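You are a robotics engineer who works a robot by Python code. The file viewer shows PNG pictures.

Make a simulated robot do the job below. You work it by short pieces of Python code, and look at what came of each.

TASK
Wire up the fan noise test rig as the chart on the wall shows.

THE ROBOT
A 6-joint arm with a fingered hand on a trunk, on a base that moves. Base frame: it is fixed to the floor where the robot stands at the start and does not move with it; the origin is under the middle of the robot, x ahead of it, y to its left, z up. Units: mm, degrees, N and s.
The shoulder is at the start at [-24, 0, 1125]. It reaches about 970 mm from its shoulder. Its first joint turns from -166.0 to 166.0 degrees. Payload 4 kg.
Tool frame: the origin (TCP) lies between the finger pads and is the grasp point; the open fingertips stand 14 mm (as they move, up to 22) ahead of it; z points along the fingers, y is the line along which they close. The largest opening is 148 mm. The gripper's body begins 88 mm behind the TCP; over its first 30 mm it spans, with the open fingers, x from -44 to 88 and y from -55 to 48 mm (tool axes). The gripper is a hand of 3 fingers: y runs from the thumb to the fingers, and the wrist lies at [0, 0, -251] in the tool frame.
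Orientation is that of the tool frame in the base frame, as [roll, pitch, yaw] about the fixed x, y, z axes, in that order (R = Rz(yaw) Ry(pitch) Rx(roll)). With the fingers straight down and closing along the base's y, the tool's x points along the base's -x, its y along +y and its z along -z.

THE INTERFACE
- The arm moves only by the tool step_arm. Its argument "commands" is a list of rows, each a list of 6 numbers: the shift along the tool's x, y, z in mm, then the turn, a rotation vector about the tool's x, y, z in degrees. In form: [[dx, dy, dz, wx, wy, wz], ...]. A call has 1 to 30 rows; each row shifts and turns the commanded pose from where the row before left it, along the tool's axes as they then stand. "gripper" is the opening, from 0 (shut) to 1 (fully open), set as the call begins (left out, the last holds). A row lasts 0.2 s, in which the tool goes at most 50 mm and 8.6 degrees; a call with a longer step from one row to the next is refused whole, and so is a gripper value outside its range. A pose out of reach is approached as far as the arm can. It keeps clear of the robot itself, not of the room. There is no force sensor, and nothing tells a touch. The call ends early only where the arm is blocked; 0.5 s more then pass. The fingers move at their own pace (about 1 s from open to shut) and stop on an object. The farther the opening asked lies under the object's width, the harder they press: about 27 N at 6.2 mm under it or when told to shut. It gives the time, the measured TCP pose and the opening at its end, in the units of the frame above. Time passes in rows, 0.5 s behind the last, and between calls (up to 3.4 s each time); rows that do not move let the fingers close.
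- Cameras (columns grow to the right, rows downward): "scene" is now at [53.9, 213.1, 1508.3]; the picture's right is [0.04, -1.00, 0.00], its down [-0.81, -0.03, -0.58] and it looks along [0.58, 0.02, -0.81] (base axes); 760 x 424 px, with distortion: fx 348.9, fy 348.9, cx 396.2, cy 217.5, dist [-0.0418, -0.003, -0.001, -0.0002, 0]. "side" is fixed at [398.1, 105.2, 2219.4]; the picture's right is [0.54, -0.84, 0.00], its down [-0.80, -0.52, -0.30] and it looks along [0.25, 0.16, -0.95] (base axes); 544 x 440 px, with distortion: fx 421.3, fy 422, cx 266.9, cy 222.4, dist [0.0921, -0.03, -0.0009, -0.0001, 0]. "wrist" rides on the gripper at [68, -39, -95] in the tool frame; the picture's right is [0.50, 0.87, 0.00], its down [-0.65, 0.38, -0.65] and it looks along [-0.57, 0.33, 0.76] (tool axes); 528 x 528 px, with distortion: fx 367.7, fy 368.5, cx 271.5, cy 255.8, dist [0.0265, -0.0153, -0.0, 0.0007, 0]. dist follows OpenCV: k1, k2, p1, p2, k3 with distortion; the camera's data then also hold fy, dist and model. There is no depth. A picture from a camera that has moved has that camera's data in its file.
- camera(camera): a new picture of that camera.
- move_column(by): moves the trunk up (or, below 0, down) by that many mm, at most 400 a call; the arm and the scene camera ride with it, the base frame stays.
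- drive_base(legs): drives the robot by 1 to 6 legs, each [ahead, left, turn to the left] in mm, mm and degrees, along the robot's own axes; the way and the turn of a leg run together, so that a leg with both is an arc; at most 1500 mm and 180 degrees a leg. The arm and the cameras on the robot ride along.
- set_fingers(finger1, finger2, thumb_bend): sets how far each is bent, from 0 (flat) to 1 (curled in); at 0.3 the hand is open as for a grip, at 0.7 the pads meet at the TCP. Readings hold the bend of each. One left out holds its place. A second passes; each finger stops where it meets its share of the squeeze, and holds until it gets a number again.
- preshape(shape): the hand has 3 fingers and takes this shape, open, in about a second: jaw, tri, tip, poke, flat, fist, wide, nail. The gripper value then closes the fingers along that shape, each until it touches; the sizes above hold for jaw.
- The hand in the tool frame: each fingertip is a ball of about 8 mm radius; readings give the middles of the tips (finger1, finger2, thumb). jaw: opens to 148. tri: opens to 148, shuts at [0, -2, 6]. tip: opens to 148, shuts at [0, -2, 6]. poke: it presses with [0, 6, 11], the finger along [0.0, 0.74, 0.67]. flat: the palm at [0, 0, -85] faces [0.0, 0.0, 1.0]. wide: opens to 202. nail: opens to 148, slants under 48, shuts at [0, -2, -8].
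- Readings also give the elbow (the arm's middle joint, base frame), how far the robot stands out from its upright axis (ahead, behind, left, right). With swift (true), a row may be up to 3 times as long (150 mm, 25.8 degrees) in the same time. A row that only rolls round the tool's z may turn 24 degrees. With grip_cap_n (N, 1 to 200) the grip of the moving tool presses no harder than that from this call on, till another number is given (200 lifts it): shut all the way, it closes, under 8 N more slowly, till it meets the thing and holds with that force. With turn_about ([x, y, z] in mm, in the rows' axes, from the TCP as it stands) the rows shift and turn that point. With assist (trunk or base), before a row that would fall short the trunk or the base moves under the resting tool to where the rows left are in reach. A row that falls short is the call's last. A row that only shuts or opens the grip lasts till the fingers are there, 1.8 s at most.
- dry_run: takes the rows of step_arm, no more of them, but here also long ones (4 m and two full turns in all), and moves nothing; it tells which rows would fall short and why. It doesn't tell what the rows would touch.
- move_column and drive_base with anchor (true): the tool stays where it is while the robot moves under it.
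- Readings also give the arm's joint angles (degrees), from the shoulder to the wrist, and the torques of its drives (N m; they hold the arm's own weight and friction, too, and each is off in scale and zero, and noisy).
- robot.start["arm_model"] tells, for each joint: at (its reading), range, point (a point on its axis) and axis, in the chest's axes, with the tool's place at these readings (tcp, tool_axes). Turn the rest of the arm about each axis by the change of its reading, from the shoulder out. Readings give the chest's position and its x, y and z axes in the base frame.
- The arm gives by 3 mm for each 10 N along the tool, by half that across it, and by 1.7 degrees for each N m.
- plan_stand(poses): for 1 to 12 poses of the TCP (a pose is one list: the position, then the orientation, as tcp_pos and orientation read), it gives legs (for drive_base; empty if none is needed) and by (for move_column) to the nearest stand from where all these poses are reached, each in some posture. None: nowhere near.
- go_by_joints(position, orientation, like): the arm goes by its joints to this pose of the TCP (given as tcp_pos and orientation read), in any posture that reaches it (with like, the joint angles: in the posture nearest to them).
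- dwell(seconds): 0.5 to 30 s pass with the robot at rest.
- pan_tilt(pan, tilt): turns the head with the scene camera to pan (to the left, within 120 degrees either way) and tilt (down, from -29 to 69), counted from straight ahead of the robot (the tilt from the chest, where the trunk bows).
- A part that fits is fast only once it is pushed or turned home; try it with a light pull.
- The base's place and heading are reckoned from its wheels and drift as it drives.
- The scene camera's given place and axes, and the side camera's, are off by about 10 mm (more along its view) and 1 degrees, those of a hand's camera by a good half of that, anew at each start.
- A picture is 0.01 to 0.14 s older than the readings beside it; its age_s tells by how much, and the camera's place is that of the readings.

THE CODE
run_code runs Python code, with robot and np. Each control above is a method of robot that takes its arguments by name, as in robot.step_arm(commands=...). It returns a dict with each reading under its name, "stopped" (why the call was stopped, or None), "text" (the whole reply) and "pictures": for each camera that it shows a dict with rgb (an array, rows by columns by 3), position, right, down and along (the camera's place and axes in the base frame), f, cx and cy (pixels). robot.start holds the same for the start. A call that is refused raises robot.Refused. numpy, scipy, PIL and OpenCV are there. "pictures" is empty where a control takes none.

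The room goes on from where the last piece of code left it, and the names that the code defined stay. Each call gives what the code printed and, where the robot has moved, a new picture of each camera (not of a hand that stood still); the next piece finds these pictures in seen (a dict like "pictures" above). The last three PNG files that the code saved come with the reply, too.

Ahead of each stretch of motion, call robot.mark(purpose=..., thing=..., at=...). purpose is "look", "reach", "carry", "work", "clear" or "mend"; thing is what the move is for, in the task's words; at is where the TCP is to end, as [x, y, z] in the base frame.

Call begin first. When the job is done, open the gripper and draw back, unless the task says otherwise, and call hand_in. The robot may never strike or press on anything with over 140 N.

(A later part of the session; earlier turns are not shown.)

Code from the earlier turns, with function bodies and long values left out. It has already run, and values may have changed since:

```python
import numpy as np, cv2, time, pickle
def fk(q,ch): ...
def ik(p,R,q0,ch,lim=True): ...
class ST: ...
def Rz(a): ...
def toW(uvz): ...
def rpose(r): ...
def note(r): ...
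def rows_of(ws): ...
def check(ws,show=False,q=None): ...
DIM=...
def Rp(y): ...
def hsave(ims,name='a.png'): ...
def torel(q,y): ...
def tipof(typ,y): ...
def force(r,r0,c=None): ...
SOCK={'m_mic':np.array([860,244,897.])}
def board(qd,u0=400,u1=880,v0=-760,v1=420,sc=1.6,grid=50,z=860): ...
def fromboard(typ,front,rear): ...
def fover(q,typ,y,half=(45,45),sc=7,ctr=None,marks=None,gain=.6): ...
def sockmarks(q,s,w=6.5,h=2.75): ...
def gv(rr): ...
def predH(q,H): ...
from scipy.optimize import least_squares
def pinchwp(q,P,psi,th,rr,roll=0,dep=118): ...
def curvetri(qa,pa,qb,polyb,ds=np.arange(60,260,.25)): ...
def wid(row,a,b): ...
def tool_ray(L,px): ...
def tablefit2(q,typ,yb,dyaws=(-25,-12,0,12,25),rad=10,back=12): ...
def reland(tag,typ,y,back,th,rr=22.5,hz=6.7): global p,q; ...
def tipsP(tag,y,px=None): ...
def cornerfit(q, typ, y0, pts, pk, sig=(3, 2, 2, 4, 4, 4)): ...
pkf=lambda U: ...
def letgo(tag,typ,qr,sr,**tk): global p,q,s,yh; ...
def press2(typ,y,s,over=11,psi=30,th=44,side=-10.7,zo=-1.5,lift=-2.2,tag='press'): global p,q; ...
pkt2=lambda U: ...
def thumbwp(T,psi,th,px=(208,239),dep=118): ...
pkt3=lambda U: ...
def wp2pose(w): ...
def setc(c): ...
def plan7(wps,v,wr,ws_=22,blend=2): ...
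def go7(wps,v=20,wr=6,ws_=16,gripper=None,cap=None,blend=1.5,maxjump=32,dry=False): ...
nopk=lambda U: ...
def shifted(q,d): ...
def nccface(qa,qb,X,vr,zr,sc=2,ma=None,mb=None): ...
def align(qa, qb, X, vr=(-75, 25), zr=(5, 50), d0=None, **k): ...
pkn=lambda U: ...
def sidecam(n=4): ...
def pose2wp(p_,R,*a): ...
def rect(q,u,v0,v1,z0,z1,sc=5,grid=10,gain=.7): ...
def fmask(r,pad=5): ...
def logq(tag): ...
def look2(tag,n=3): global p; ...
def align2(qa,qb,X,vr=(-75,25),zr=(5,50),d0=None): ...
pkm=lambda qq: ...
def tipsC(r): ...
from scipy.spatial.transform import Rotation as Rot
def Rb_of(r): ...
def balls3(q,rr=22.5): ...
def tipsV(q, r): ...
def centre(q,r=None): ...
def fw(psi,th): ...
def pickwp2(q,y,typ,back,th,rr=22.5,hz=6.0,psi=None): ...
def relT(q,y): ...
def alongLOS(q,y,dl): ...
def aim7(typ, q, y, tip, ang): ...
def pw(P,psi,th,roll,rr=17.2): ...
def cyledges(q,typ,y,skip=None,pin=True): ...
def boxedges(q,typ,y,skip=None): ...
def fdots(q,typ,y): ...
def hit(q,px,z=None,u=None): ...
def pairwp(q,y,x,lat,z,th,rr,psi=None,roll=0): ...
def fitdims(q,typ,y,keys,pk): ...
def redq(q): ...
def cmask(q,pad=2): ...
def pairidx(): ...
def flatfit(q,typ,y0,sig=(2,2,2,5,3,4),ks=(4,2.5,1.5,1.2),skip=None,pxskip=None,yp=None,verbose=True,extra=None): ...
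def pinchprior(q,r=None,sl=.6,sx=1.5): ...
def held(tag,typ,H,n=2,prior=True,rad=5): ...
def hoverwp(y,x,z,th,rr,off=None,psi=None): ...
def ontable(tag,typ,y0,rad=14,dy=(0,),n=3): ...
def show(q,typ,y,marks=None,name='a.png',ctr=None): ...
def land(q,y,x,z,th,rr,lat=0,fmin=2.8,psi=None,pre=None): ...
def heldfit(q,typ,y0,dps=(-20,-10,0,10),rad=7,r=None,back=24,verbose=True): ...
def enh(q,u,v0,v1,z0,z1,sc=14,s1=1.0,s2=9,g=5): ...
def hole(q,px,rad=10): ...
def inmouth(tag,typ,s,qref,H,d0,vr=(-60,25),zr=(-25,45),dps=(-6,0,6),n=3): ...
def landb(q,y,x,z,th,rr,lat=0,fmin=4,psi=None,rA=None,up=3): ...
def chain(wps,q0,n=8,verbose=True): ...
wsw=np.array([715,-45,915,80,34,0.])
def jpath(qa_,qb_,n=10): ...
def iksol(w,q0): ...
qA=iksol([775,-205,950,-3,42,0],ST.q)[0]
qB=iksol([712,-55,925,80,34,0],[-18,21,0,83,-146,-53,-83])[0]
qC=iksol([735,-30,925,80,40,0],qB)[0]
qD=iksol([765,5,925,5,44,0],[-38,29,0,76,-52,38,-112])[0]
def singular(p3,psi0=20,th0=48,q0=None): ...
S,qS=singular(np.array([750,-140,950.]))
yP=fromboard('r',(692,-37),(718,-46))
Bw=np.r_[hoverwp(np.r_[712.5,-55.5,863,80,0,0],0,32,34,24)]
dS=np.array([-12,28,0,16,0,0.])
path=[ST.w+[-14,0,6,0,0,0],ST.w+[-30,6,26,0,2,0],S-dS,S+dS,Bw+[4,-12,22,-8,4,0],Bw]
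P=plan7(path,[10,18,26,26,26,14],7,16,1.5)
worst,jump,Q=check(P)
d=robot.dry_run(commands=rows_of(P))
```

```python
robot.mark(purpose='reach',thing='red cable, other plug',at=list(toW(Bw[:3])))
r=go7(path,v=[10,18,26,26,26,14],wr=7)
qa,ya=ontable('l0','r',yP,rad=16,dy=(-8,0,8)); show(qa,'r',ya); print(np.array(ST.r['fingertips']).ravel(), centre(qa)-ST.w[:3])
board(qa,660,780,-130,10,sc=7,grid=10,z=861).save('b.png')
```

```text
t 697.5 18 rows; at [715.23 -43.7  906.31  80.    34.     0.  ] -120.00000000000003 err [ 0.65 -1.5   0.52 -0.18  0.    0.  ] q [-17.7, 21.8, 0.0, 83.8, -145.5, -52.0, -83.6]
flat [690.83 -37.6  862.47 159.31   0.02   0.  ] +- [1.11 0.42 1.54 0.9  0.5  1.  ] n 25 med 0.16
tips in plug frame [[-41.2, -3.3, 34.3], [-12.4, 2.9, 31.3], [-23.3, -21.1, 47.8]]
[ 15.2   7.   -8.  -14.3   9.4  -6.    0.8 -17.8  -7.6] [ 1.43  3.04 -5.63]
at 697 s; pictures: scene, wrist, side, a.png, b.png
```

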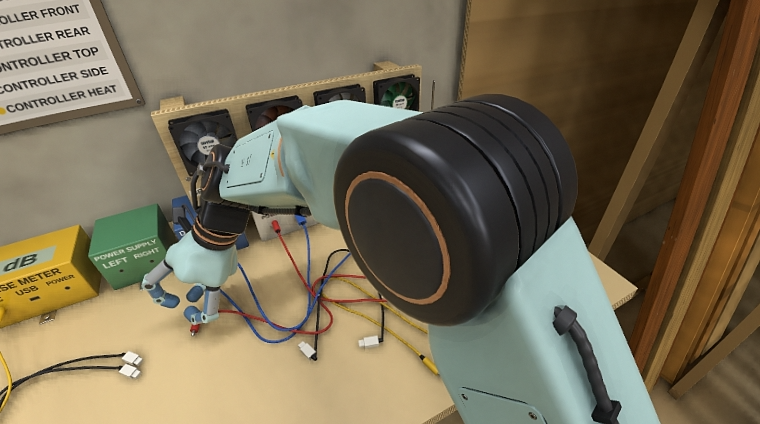

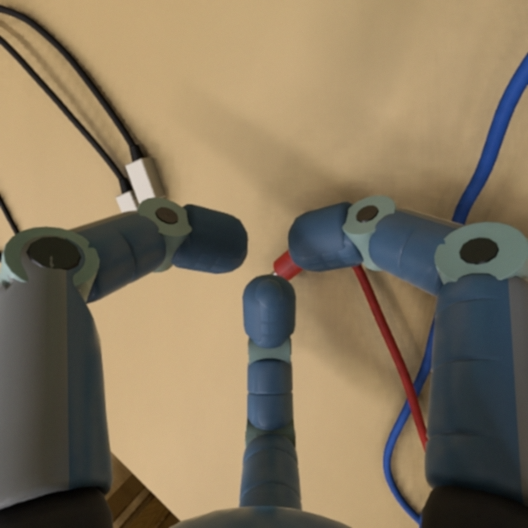

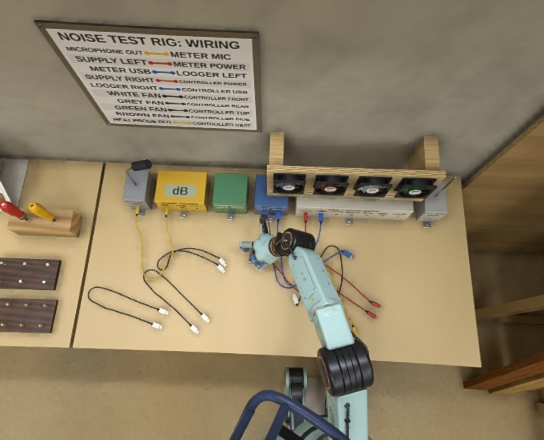

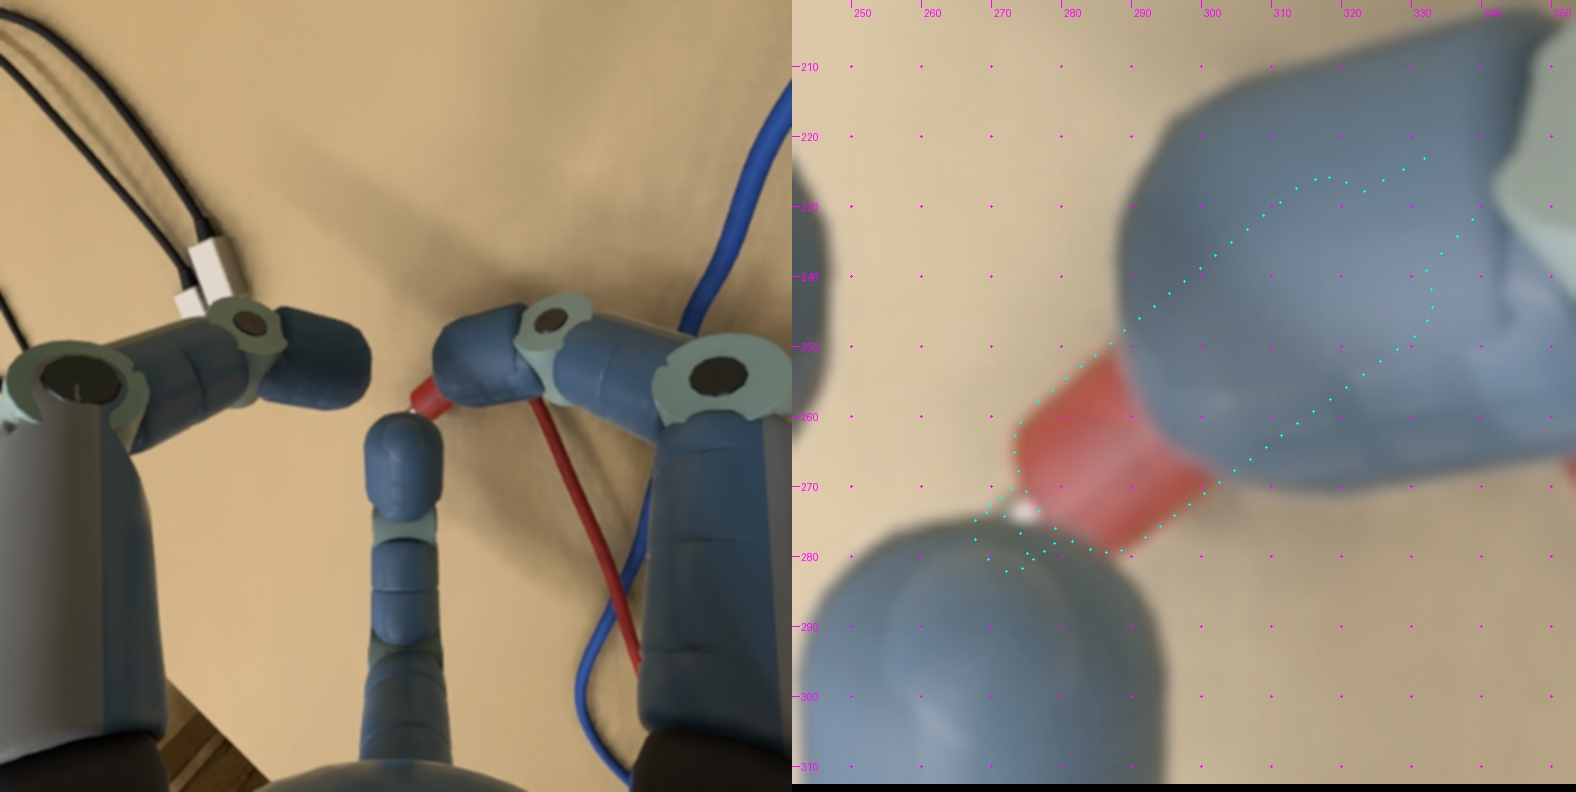

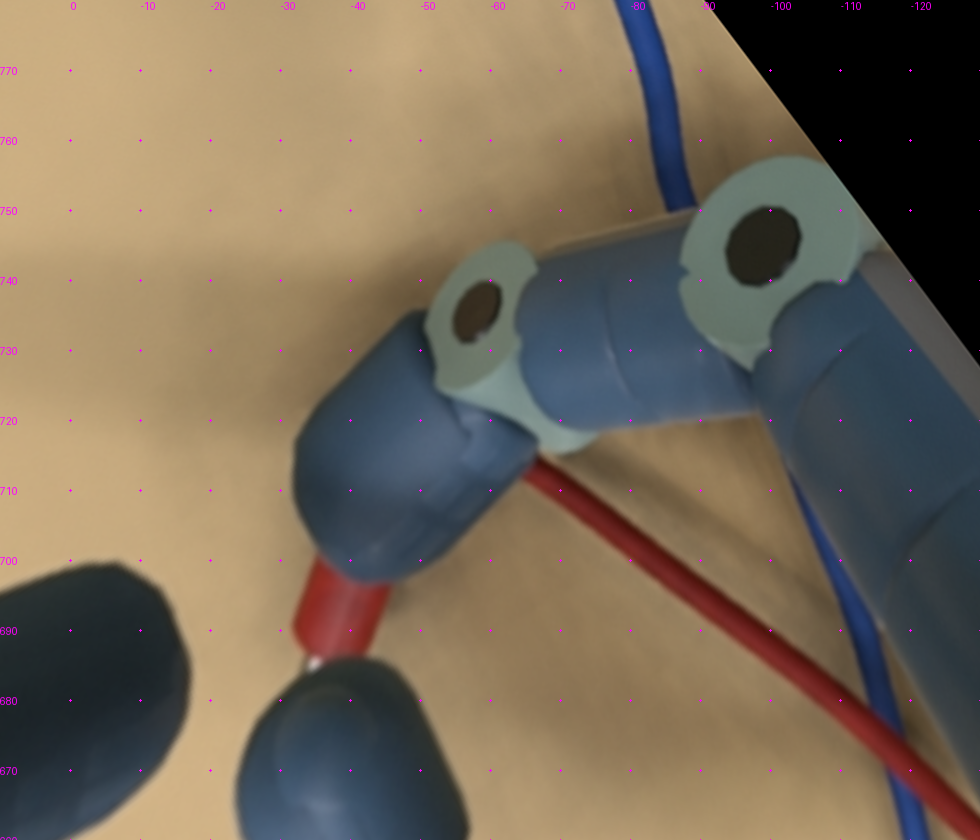

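```python
off=centre(qa)-ST.w[:3]; C=ya[:3]-36.3*Rp(ya)[:,0]
def leftat(ang,rad,z,psi,rr=24,th=34):
    Lf=C+rad*np.array([np.cos(np.radians(ang)),np.sin(np.radians(ang)),0])+[0,0,z]; P=Lf+Rz(psi)@[0,-.866*rr,0]
    return np.r_[P+rr/2*fw(psi,th)-off,psi,th,0]
sw=[leftat(189,33,13,80),leftat(188,33,2.6,80)]+[leftat(a,33,2.4,80-(180-a)*.13) for a in (168,148,128,108,91)]
wb=hoverwp(np.r_[C+36.3*np.array([np.cos(np.radians(69)),np.sin(np.radians(69)),0]),69,0,0],-35,6,34,24,off=off)
robot.mark(purpose='work',thing='turn the red plug in line with its cord',at=list(toW(sw[-1][:3])))
r=go7(sw+[sw[-1]+[-4,1,1,0,0,0],wb],v=[10,6,8,9,9,9,8,6,12],gripper=gv(24),blend=.8)
yg=np.r_[C+36.3*np.array([np.cos(np.radians(69)),np.sin(np.radians(69)),0]),69,0,0]
qa,ya=ontable('l1','r',yg,rad=16,dy=(-20,-10,0,10,20)); show(qa,'r',ya)
```

```text
t 700.7 15 rows; at [727.39 -42.96 880.81  69.    34.     0.  ] -120.00000000000003 err [-0.2   0.04  0.11 -0.18  0.2  -0.2 ] q [-18.9, 21.8, 0.0, 88.5, -144.8, -41.2, -76.1]
flat [736.02 -13.59 862.92  71.21   0.06  -0.  ] +- [0.23 0.24 0.44 0.38 0.49 1.  ] n 66 med 0.15
tips in plug frame [[-37.1, -22.1, 7.5], [-36.8, 19.6, 7.5], [-7.0, -2.4, 27.5]]
at 701 s; pictures: scene, wrist, side, a.png
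```

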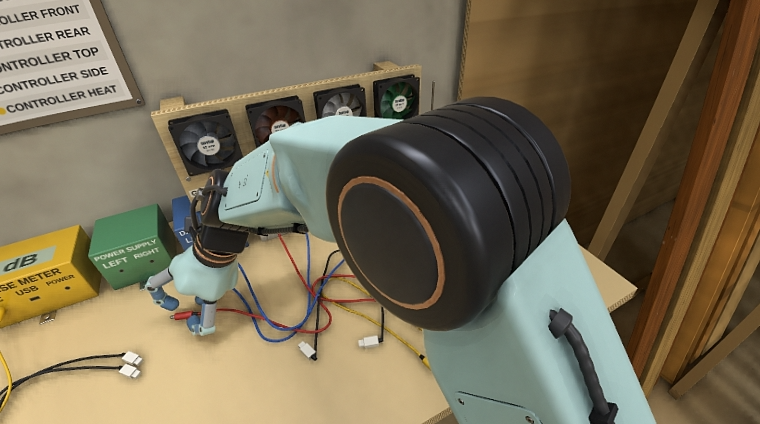

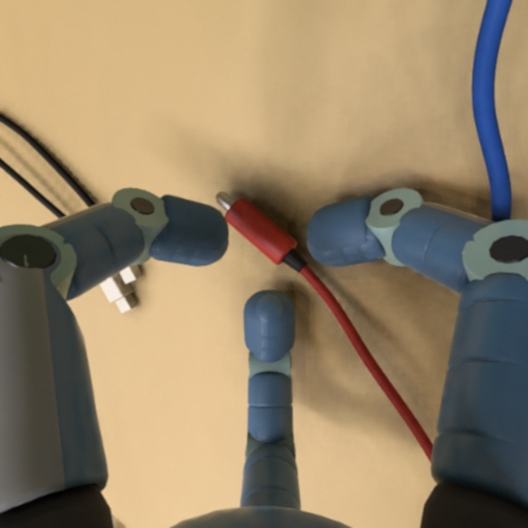

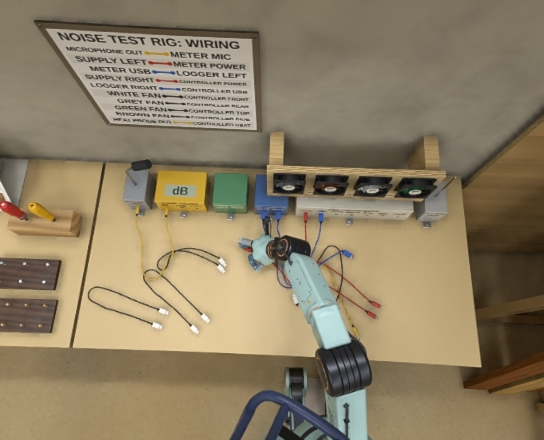

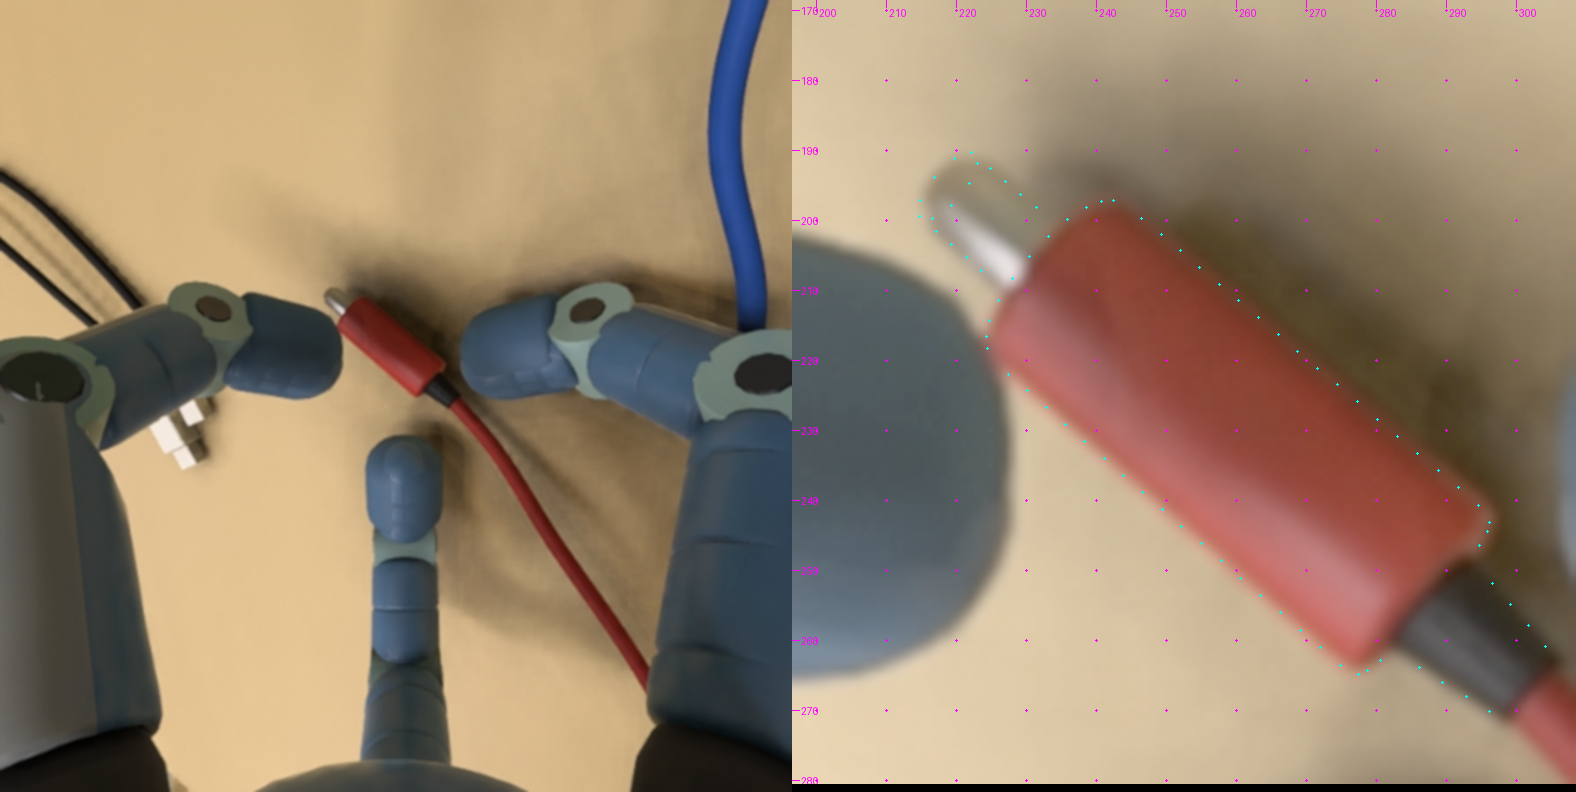

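```python
def landb(q,y,x,z,th,rr,lat=0,fmin=3.5,psi=None,rA=None,up=3,setg=True,cap=None):
    rA=rA or ST.r; w5=pairwp(q,y,x,lat,z,th,rr,psi=psi)
    robot.mark(purpose='reach',thing=ST.thing,at=list(toW(w5[:3])))
    wu=w5+[0,0,up+4,0,0,0]
    if setg: r=go7([wu],v=5,wr=4,gripper=gv(rr),cap=cap); r=go7([w5],v=3.5)
    else: r=go7([wu,w5],v=[6,3.5],wr=3,blend=.6,cap=cap)
    F=force(r,rA)[0]; print(F,np.array(r['fingertips']).ravel())
    for k in range(3):
        if F[2]<-fmin: break
        r=go7([ST.w+[0,0,-1.6,0,0,0]],v=4); F=force(r,rA)[0]; print(F)
    return rA
rA=landb(qa,ya,-35.5,-1.5,34,16.5,cap=14)
qb,yb=ontable('l2','r',ya,rad=5); Hb=torel(qb,yb)
r=robot.set_fingers(finger1=.82,finger2=.82); note(r); print(r['bend'],np.array(r['fingertips']).ravel(),force(r,rA)[0])
qc0=look2('l3',2); yc0=heldfit(qc0,'r',predH(qc0,Hb),dps=(-4,0,4),rad=9,back=33)
hsave([fover(qb,'r',yb,half=(60,60),sc=7,ctr=(250,225)),fover(qc0,'r',yc0,half=(60,60),sc=7,ctr=(250,225))],'a.png')
```

```text
t 701.6 2 rows; at [725.31 -44.16 877.01  71.21  34.     0.  ] -120.00000000000003 err [-0.37  1.24 -0.18 -0.19  0.1  -0.2 ] q [-18.5, 22.3, 0.0, 88.4, -144.0, -42.3, -79.0]
t 703.0 4 rows; at [725.31 -44.16 870.01  71.21  34.     0.  ] -120.00000000000003 err [-0.56 -1.21  2.32 -0.19  0.1  -0.3 ] q [-18.4, 22.7, 0.0, 88.4, -143.8, -42.0, -79.4]
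[-0.07 -0.22 -5.71] [ 13.9   6.2  -9.2 -14.6   6.9  -8.9   0.5 -15.9  -8.1]
flat [737.35 -12.54 862.42  71.02  -0.01  -0.  ] +- [0.24 0.25 0.46 0.41 0.49 1.  ] n 48 med 0.18
tips in plug frame [[-36.2, -14.8, 2.7], [-36.6, 13.7, 2.0], [-17.3, -1.4, 14.2]]
[0.72, 0.73, 0.59] [ 10.7   5.8  -6.6 -10.1   3.8  -7.5   0.5 -15.9  -8.1] [ 1.37  1.66 -5.99]
flat [736.45 -12.22 861.03  73.97  -4.64   0.09] +- [0.32 0.3  0.58 1.19 1.76 3.  ] n 38 med 0.12
score 33.4 [[-35.5, -10.5, -1.4], [-33.4, 10.2, 0.5], [-19.0, -1.1, 13.3]] th_eff 38.6
at 704 s; pictures: scene, wrist, side, a.png
```

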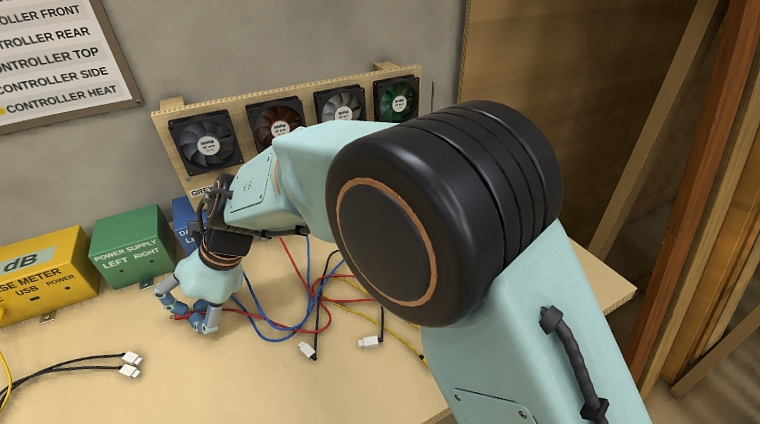

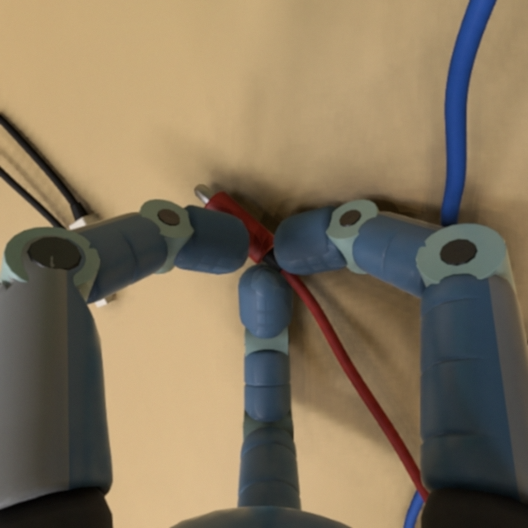

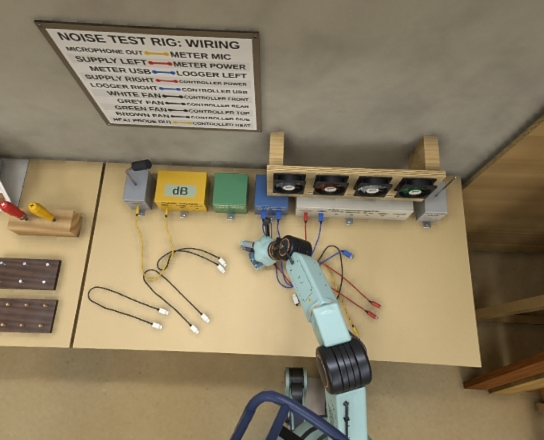

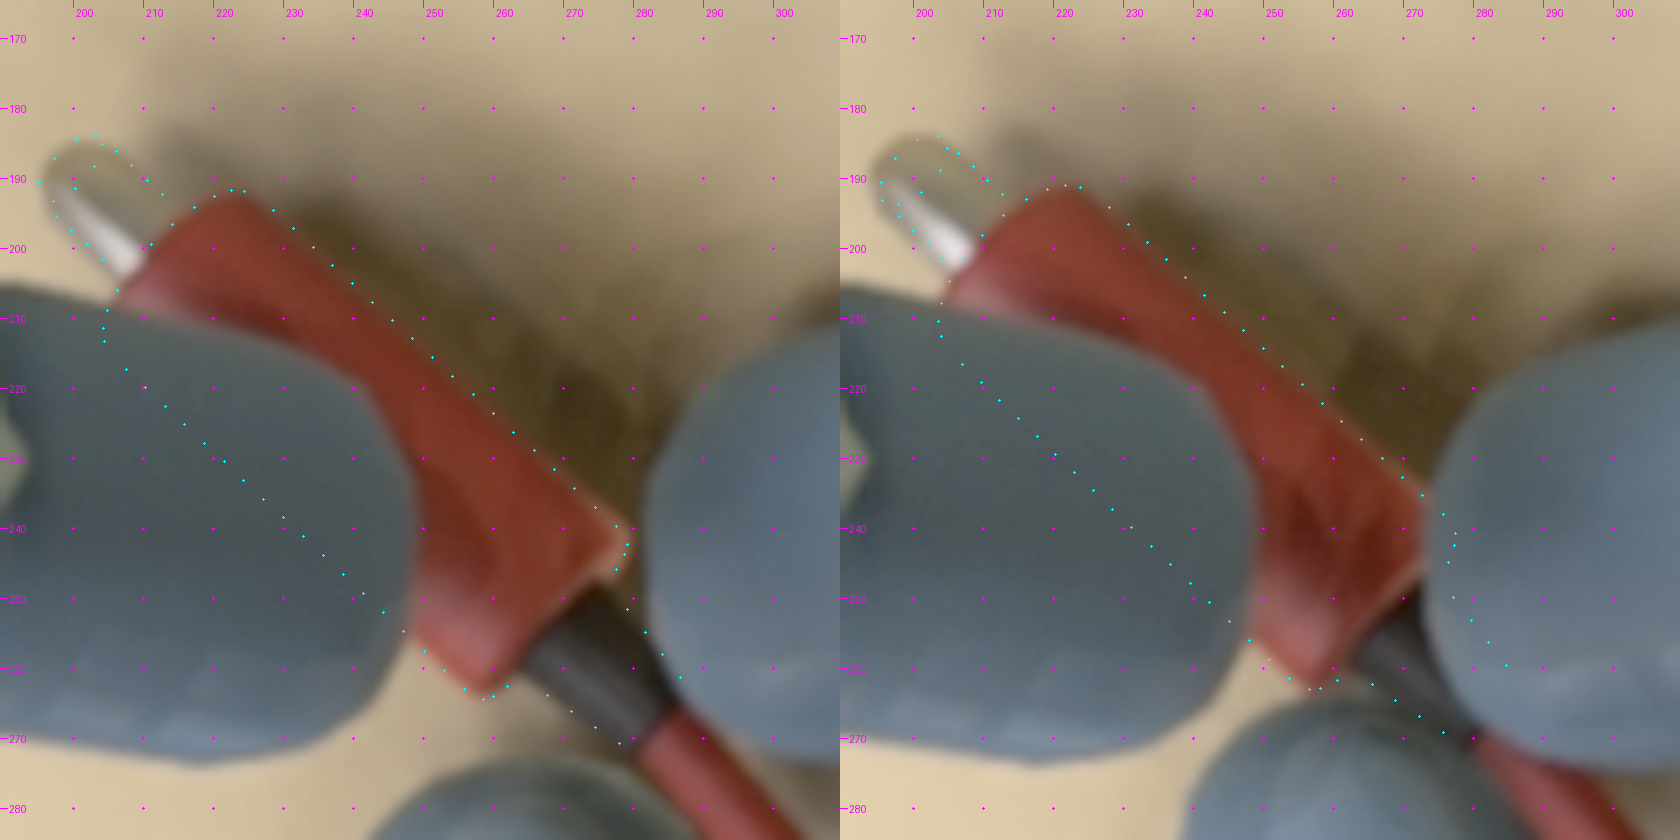

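```python
robot.mark(purpose='carry',thing='red plug to SUPPLY RIGHT',at=list(toW(SOCK['s_r']+[-50,0,15])))
r=go7([ST.w+[0,0,3.0,0,0,0]],v=1.0); print(np.array(r['fingertips']).ravel(),force(r,rA)[0])
qc1=look2('l4',2); yc1=heldfit(qc1,'r',predH(qc1,torel(qc0,yc0)),dps=(-4,0,4),rad=7,back=33)
hsave([fover(qc1,'r',yc1,half=(60,60),sc=7,ctr=(250,225))],'a.png')
```

```text
t 705.2 4 rows; at [725.31 -44.16 873.01  71.21  34.     0.  ] -120.00000000000003 err [-0.26 -1.27  1.92 -0.19  0.   -0.4 ] q [-18.4, 22.6, 0.0, 88.6, -143.7, -41.9, -79.6]
[  9.5   4.1  -5.2  -9.5   3.1  -5.6   0.5 -15.9  -8.1] [ 0.7   1.5  -2.68]
flat [737.13 -12.14 862.72  70.69  -1.22   0.08] +- [0.36 0.32 0.66 1.23 1.84 3.  ] n 37 med 0.10
score 34.8 [[-33.3, -9.4, -0.1], [-32.8, 9.6, 0.7], [-18.7, -0.2, 13.8]] th_eff 35.2
at 705 s; pictures: scene, wrist, side, a.png
```

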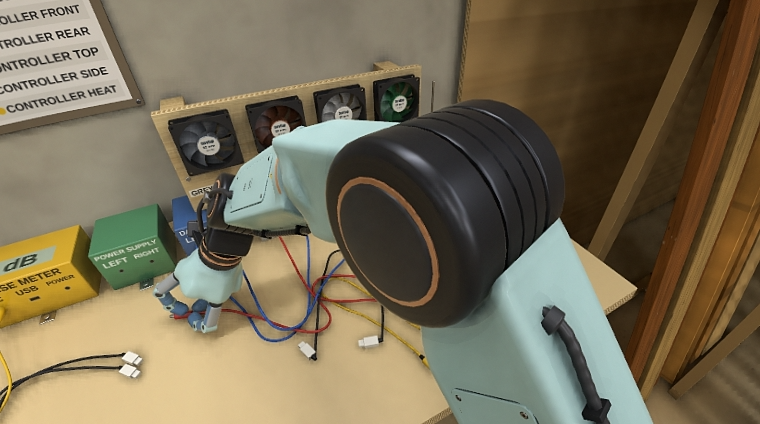

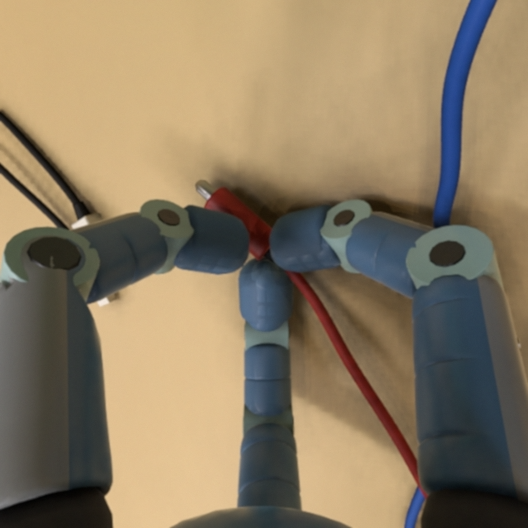

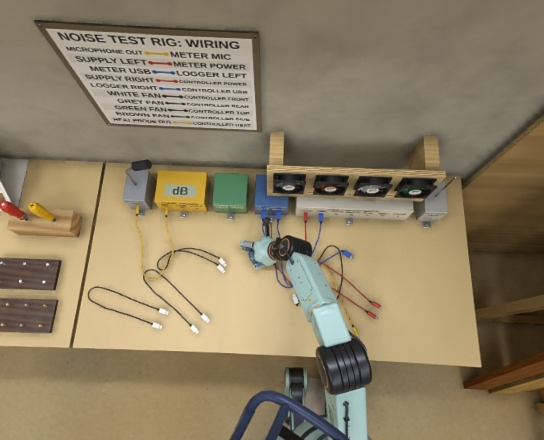

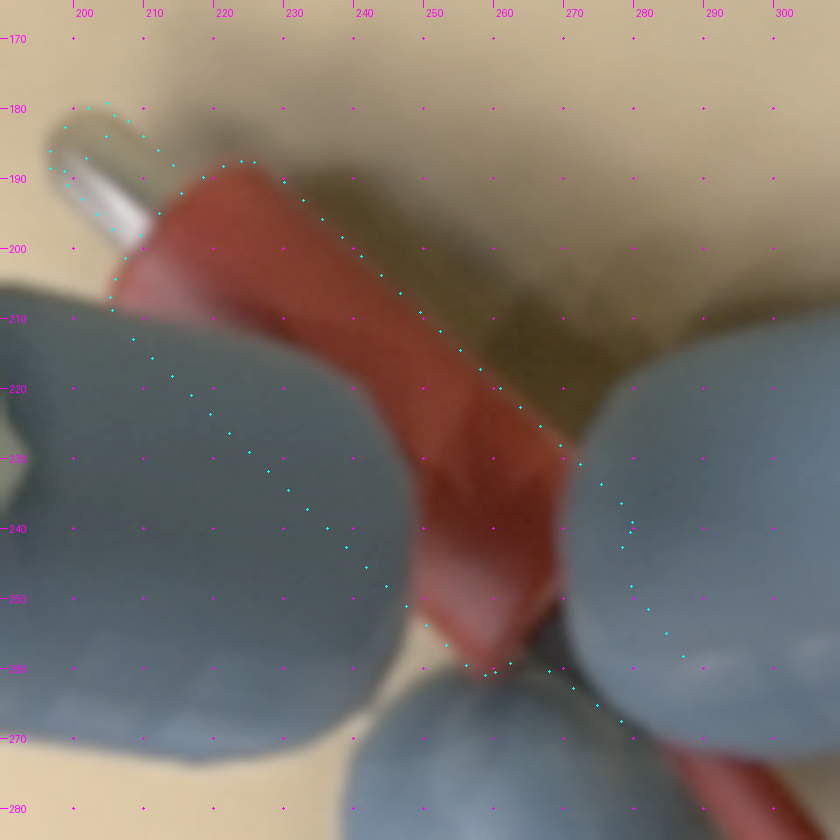

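```python
r=go7([ST.w+[0,0,5,0,0,0],ST.w+[1,0,20,-1,3,0]],v=[2,7]); print(np.array(r['fingertips']).ravel(),force(r,rA)[0])
qc=look2('l5',3); yh=heldfit(qc,'r',predH(qc,torel(qc1,yc1)),dps=(-16,-8,0,8),rad=8,back=33); H=torel(qc,yh)
hsave([fover(qc,'r',yh,half=(60,60),sc=7,ctr=(250,215))],'a.png')
```

```text
t 707.3 6 rows; at [726.31 -44.16 893.01  70.21  37.     0.  ] -120.00000000000003 err [ 0.   -1.86  0.76  0.21  0.3   0.1 ] q [-17.4, 20.9, 0.0, 89.2, -139.3, -42.8, -82.2]
[ 10.5   4.8  -3.6  -6.9   4.5  -2.5   0.5 -15.9  -8.1] [ 0.12  0.81 -0.04]
flat [742.1   -9.6  877.47  69.05  -3.7    0.61] +- [0.27 0.31 0.53 1.02 1.52 3.  ] n 50 med 0.05
score 44.8 [[-35.4, -8.8, 2.4], [-34.9, 8.6, 1.6], [-23.0, 1.7, 19.3]] th_eff 40.7
at 707 s; pictures: scene, wrist, side, a.png
```

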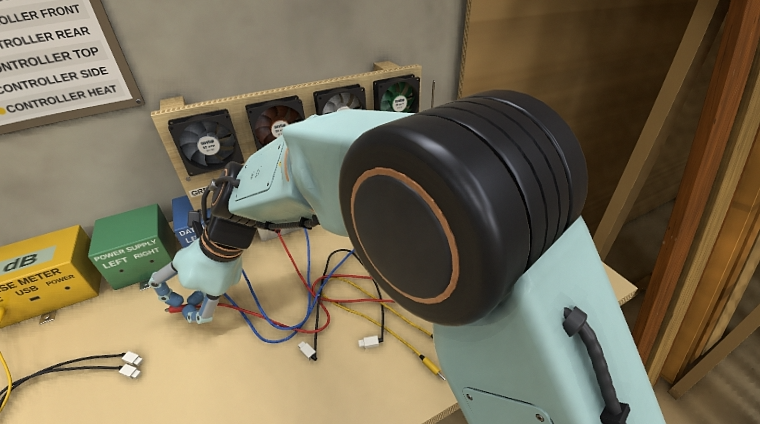

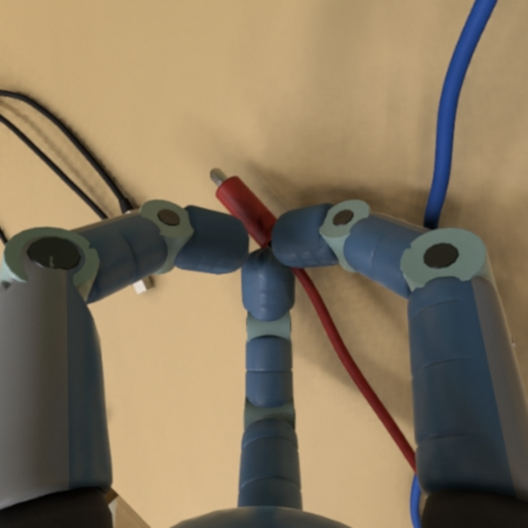

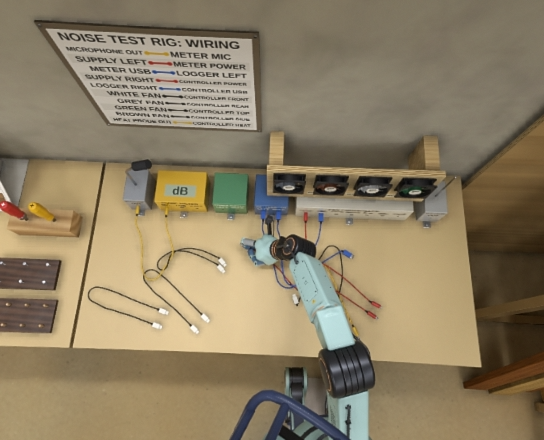

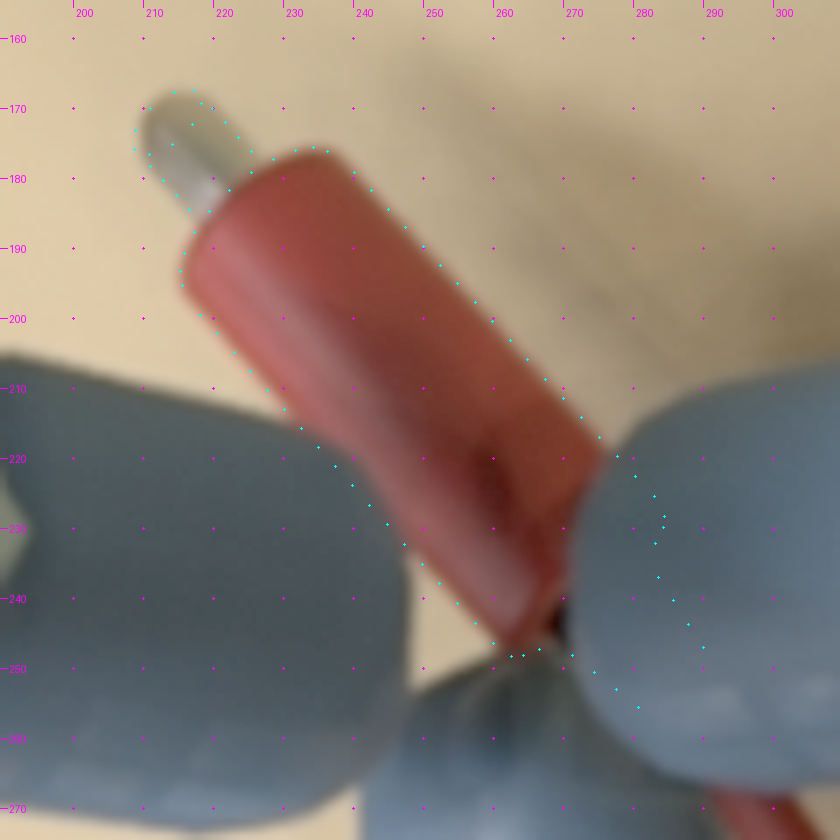

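```python
def aim7(typ,q,y,tip,ang):
    R0=Rb_of(ST.r); c0=centre(q); Hr=R0.T@Rp(y); cm=pose2wp(*rpose(ST.r))[:3]; Ht=R0.T@(tipof(typ,y)-cm)
    Rc_=Rz(-ST.ang)@ST.R; E=R0@Rc_.T
    def f(x):
        R=E@Rz(-ST.ang)@wp2pose(np.r_[0,0,0,x])[1]; return np.degrees(Rot.from_matrix(R@Hr@Rp(np.r_[0,0,0,ang]).T).as_rotvec())
    if DIM[typ]['kind']=='r':
        def g(x):
            R=E@Rz(-ST.ang)@wp2pose(np.r_[0,0,0,x,0])[1]; return (R@Hr[:,0]-Rp(np.r_[0,0,0,ang])[:,0])*57
        x=np.r_[least_squares(g,[ang[0],ST.w[4]]).x,0]
    else: x=least_squares(f,np.r_[ang[0],ST.w[4:]]).x
    R=E@Rz(-ST.ang)@wp2pose(np.r_[0,0,0,x])[1]
    return np.r_[tip-R@Ht,x]
def offat(w):
    # expected (seen centre - waypoint) at waypoint w: a tool-fixed calibration offset
    return Rz(-ST.ang)@wp2pose(np.array(w,float))[1]@OT
OT=(Rz(-ST.ang)@rpose(ST.r)[1]).T@(centre(qc)-pose2wp(*rpose(ST.r))[:3]); print(OT)
sP=np.array([859.2,6.3,896.4]); wa=aim7('r',qc,yh,sP+[-9,0,0],(-.6,0,0)); print(wa)
S,qS=singular(np.array([748,-8,922.])); print(S,qS)
dS=np.array([7,7,1,-14,0,0.])
path=[[730,-34,908,62,45,0],S-dS,S+dS,[778,6,920,4,45,0],wa+[-8,0,2,0,0,0],wa]
P=plan7(path,[12,16,16,16,14,7],6,16,1.5); worst,jump,Q=check(P); print(worst,jump,len(P)); print(np.round(np.c_[P[:,3:5],Q[:,4:]]).astype(int).tolist())
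d=robot.dry_run(commands=rows_of(P)); print(d['text'])
```

```text
[ 0.17 -1.08  7.43]
[801.29   8.46 910.11   0.57  41.     0.  ]
[748.    -8.   922.    32.37  51.14  -0.  ] [-29.4   15.12   0.   103.02 -90.     0.   -97.89]
6.126069749608688e-12 10.839442798086623 16
[[68, 39, -136, -40, -83], [64, 43, -129, -36, -87], [59, 46, -122, -31, -89], [54, 48, -116, -25, -90], [49, 50, -108, -19, -94], [43, 51, -101, -12, -95], [37, 51, -98, -6, -94], [31, 51, -95, 1, -92], [26, 51, -92, 8, -90], [20, 51, -88, 14, -89], [14, 49, -78, 20, -96], [9, 47, -68, 27, -102], [4, 45, -61, 33, -105], [1, 42, -53, 37, -111], [1, 41, -50, 38, -114], [1, 41, -50, 38, -114]]
every row is in reach
fingertips at the last pose, as now bent (base frame): [[689.0, 408.0, 903.0], [682.0, 423.0, 903.0], [695.0, 423.0, 920.0]]
at 707 s; pictures: scene, wrist, side
```

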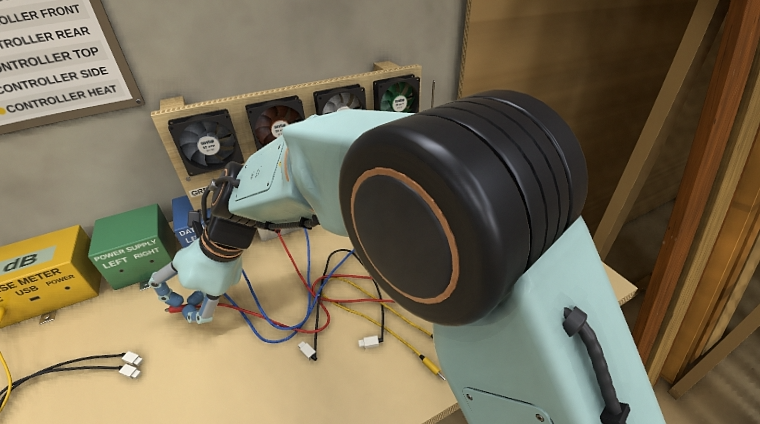

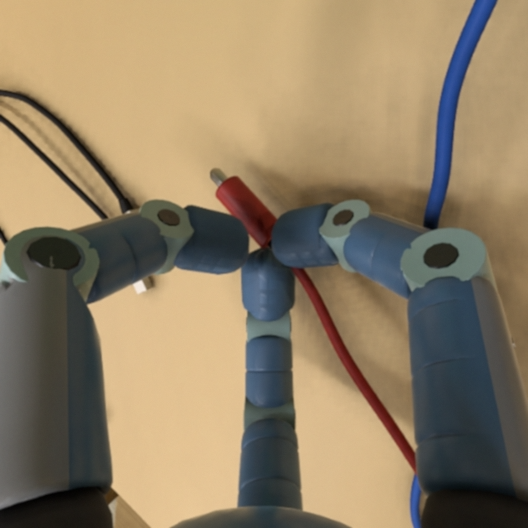

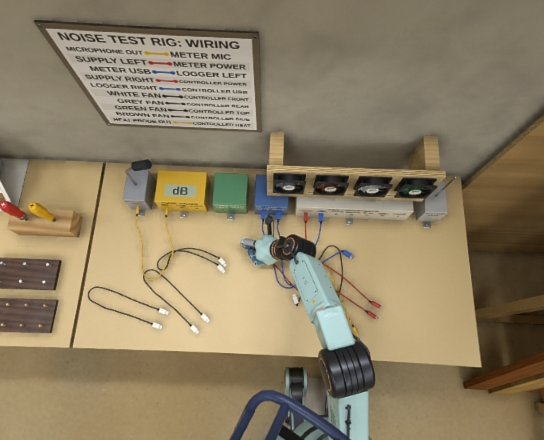

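```python
robot.mark(purpose='carry',thing='red plug to SUPPLY RIGHT',at=list(toW(wa[:3])))
r=go7(path,v=[12,16,16,16,14,7],wr=6)
q0=look2('l6',4); r0=ST.r; print(np.array(ST.r['fingertips']).ravel())
yh=heldfit(q0,'r',predH(q0,H),dps=(-8,0,8),rad=7,back=33); print(tipof('r',yh)-sP)
show(q0,'r',yh,marks=sockmarks(q0,sP,3,3),ctr=(240,195))
rect(q0,sP[0],-40,50,850,955,sc=8).save('b.png')
```

```text
t 710.9 16 rows; at [801.29   8.46 910.11   0.57  41.     0.  ] -120.00000000000003 err [-0.01 -1.   -0.8  -0.15  0.3   0.1 ] q [-37.5, 29.1, 0.0, 76.8, -50.6, 37.7, -113.2]
[ 10.5   4.8  -3.6  -5.6   2.7  -2.    0.5 -15.9  -8.1]
flat [842.13   6.43 895.53   1.7    0.49   0.62] +- [0.3  0.35 0.52 1.27 1.94 3.  ] n 41 med 0.11
score 45.0 [[-36.2, -8.6, 3.2], [-33.2, 7.4, 3.2], [-23.3, 1.2, 20.0]] th_eff 40.5
[-8.78  0.38 -0.8 ]
at 711 s; pictures: scene, wrist, side, a.png, b.png
```

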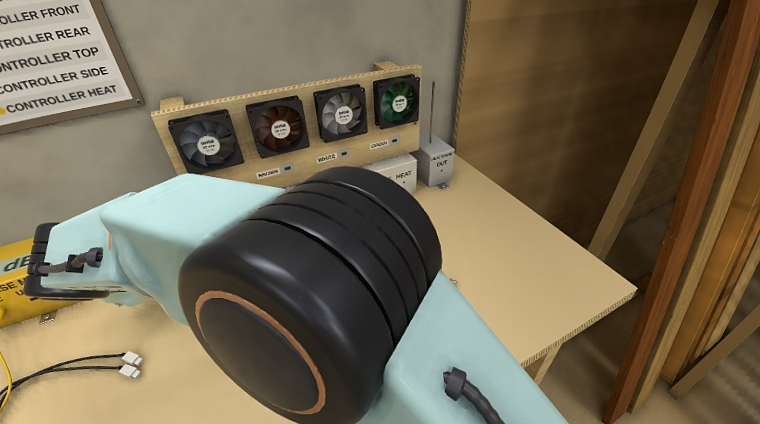

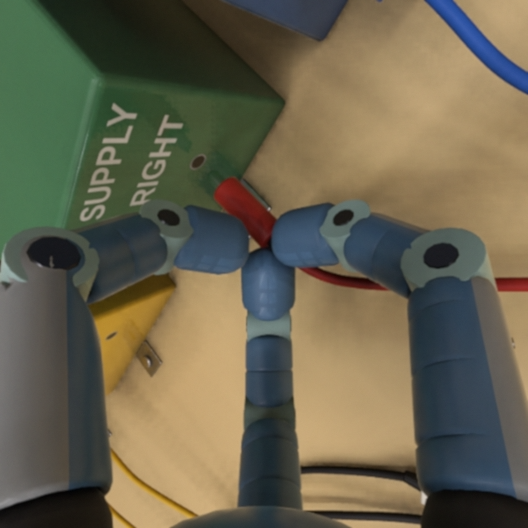

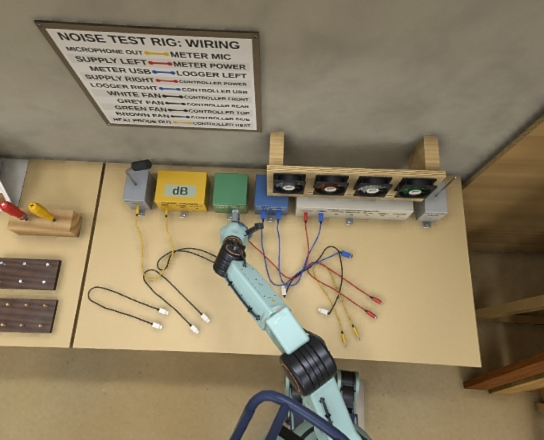

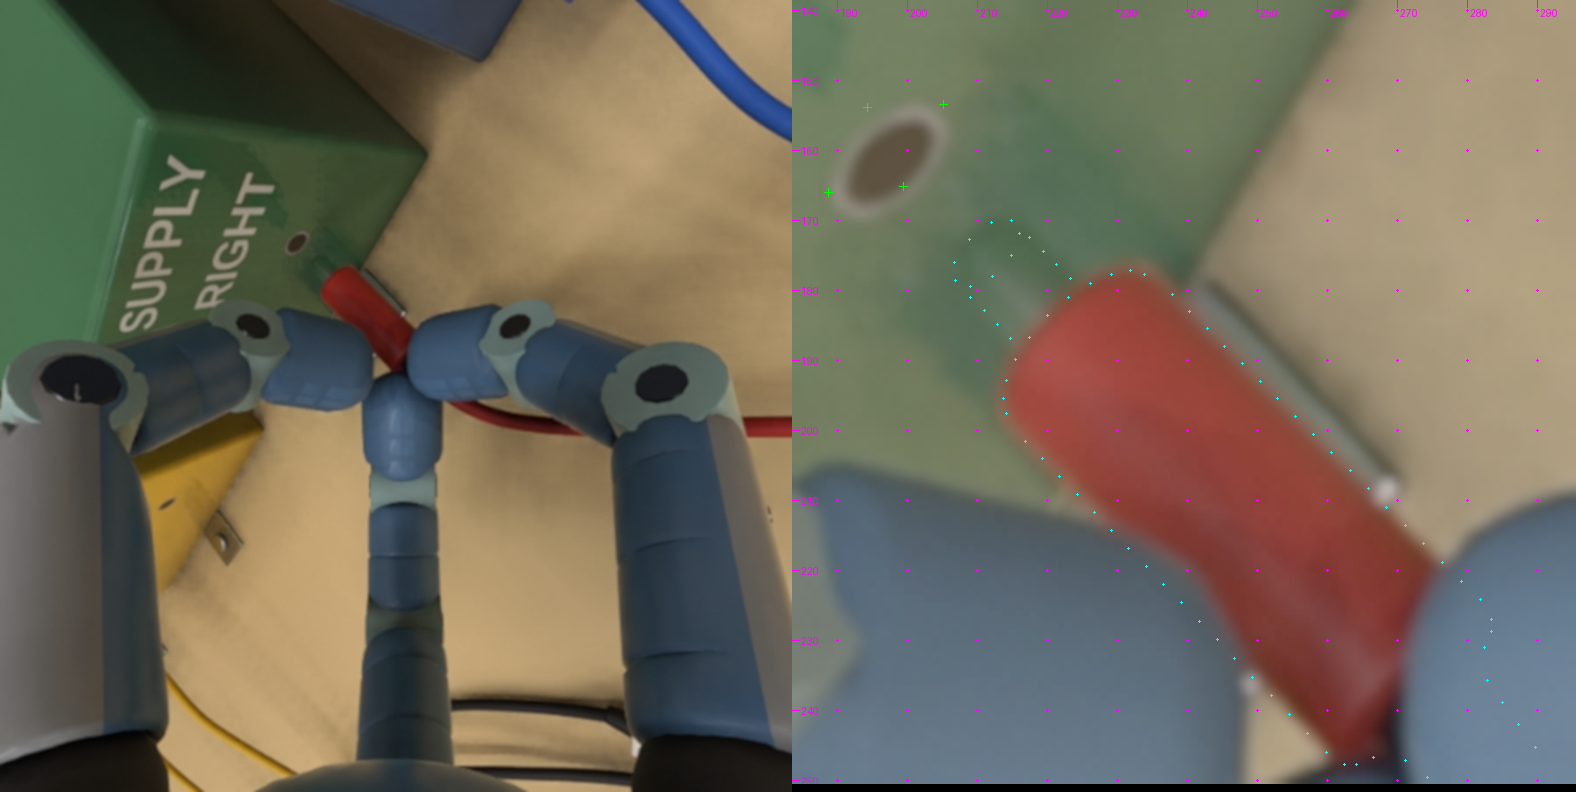

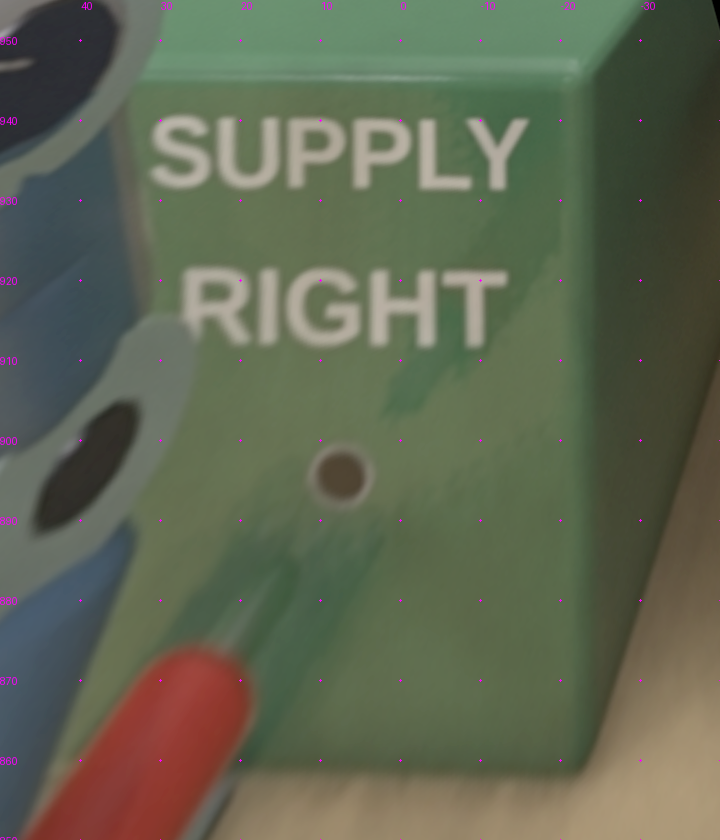

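```python
hp=hole(q0,(198,162),rad=9); sP=hit(q0,hp,u=859.0); print(sP); qP=q0; H=torel(q0,yh)
tp=tipof('r',alongLOS(q0,yh,.6)); w1=ST.w+np.r_[sP+[-3,0,0]-tp,0,0,0]; w2=w1+[6,0,.2,0,0,0]; print(w2-ST.w)
robot.mark(purpose='work',thing='red plug into SUPPLY RIGHT',at=list(toW(w2[:3]+[10,0,4])))
r=go7([w1,w2],v=[4,2.5],blend=.6); print(force(r,r0)[0])
q,yh,dA=inmouth('l7','r',sP,qP,H,np.zeros(3),vr=(-28,28),zr=(-30,48))
show(q,'r',yh,marks=sockmarks(q,sP,3,3),ctr=(245,200))
```

```text
[859.     7.17 895.8 ]
[11.35  0.18  0.86  0.    0.    0.  ]
t 712.5 5 rows; at [812.64   8.64 910.97   0.57  41.     0.  ] -120.00000000000003 err [-1.72 -1.23 -0.26 -0.05  0.3   0.1 ] q [-37.1, 30.5, 0.0, 74.1, -49.1, 38.3, -115.4]
[ 1.43 -0.35  0.89]
align [-0.9   0.07 -1.25] ncc 0.929
flat [851.33   6.96 896.24  -0.94   2.16   0.61] +- [0.33 0.4  0.6  1.46 2.17 3.  ] n 46 med 0.08
score 45.0 [[-36.1, -9.3, 3.5], [-34.3, 7.4, 4.3], [-22.5, 1.4, 21.0]] th_eff 38.8
tip-socket [ 0.62 -0.35  0.75] [ 10.7   6.   -3.2  -6.    3.7  -2.5   0.5 -15.9  -8.1]
at 713 s; pictures: scene, wrist, side, a.png
```

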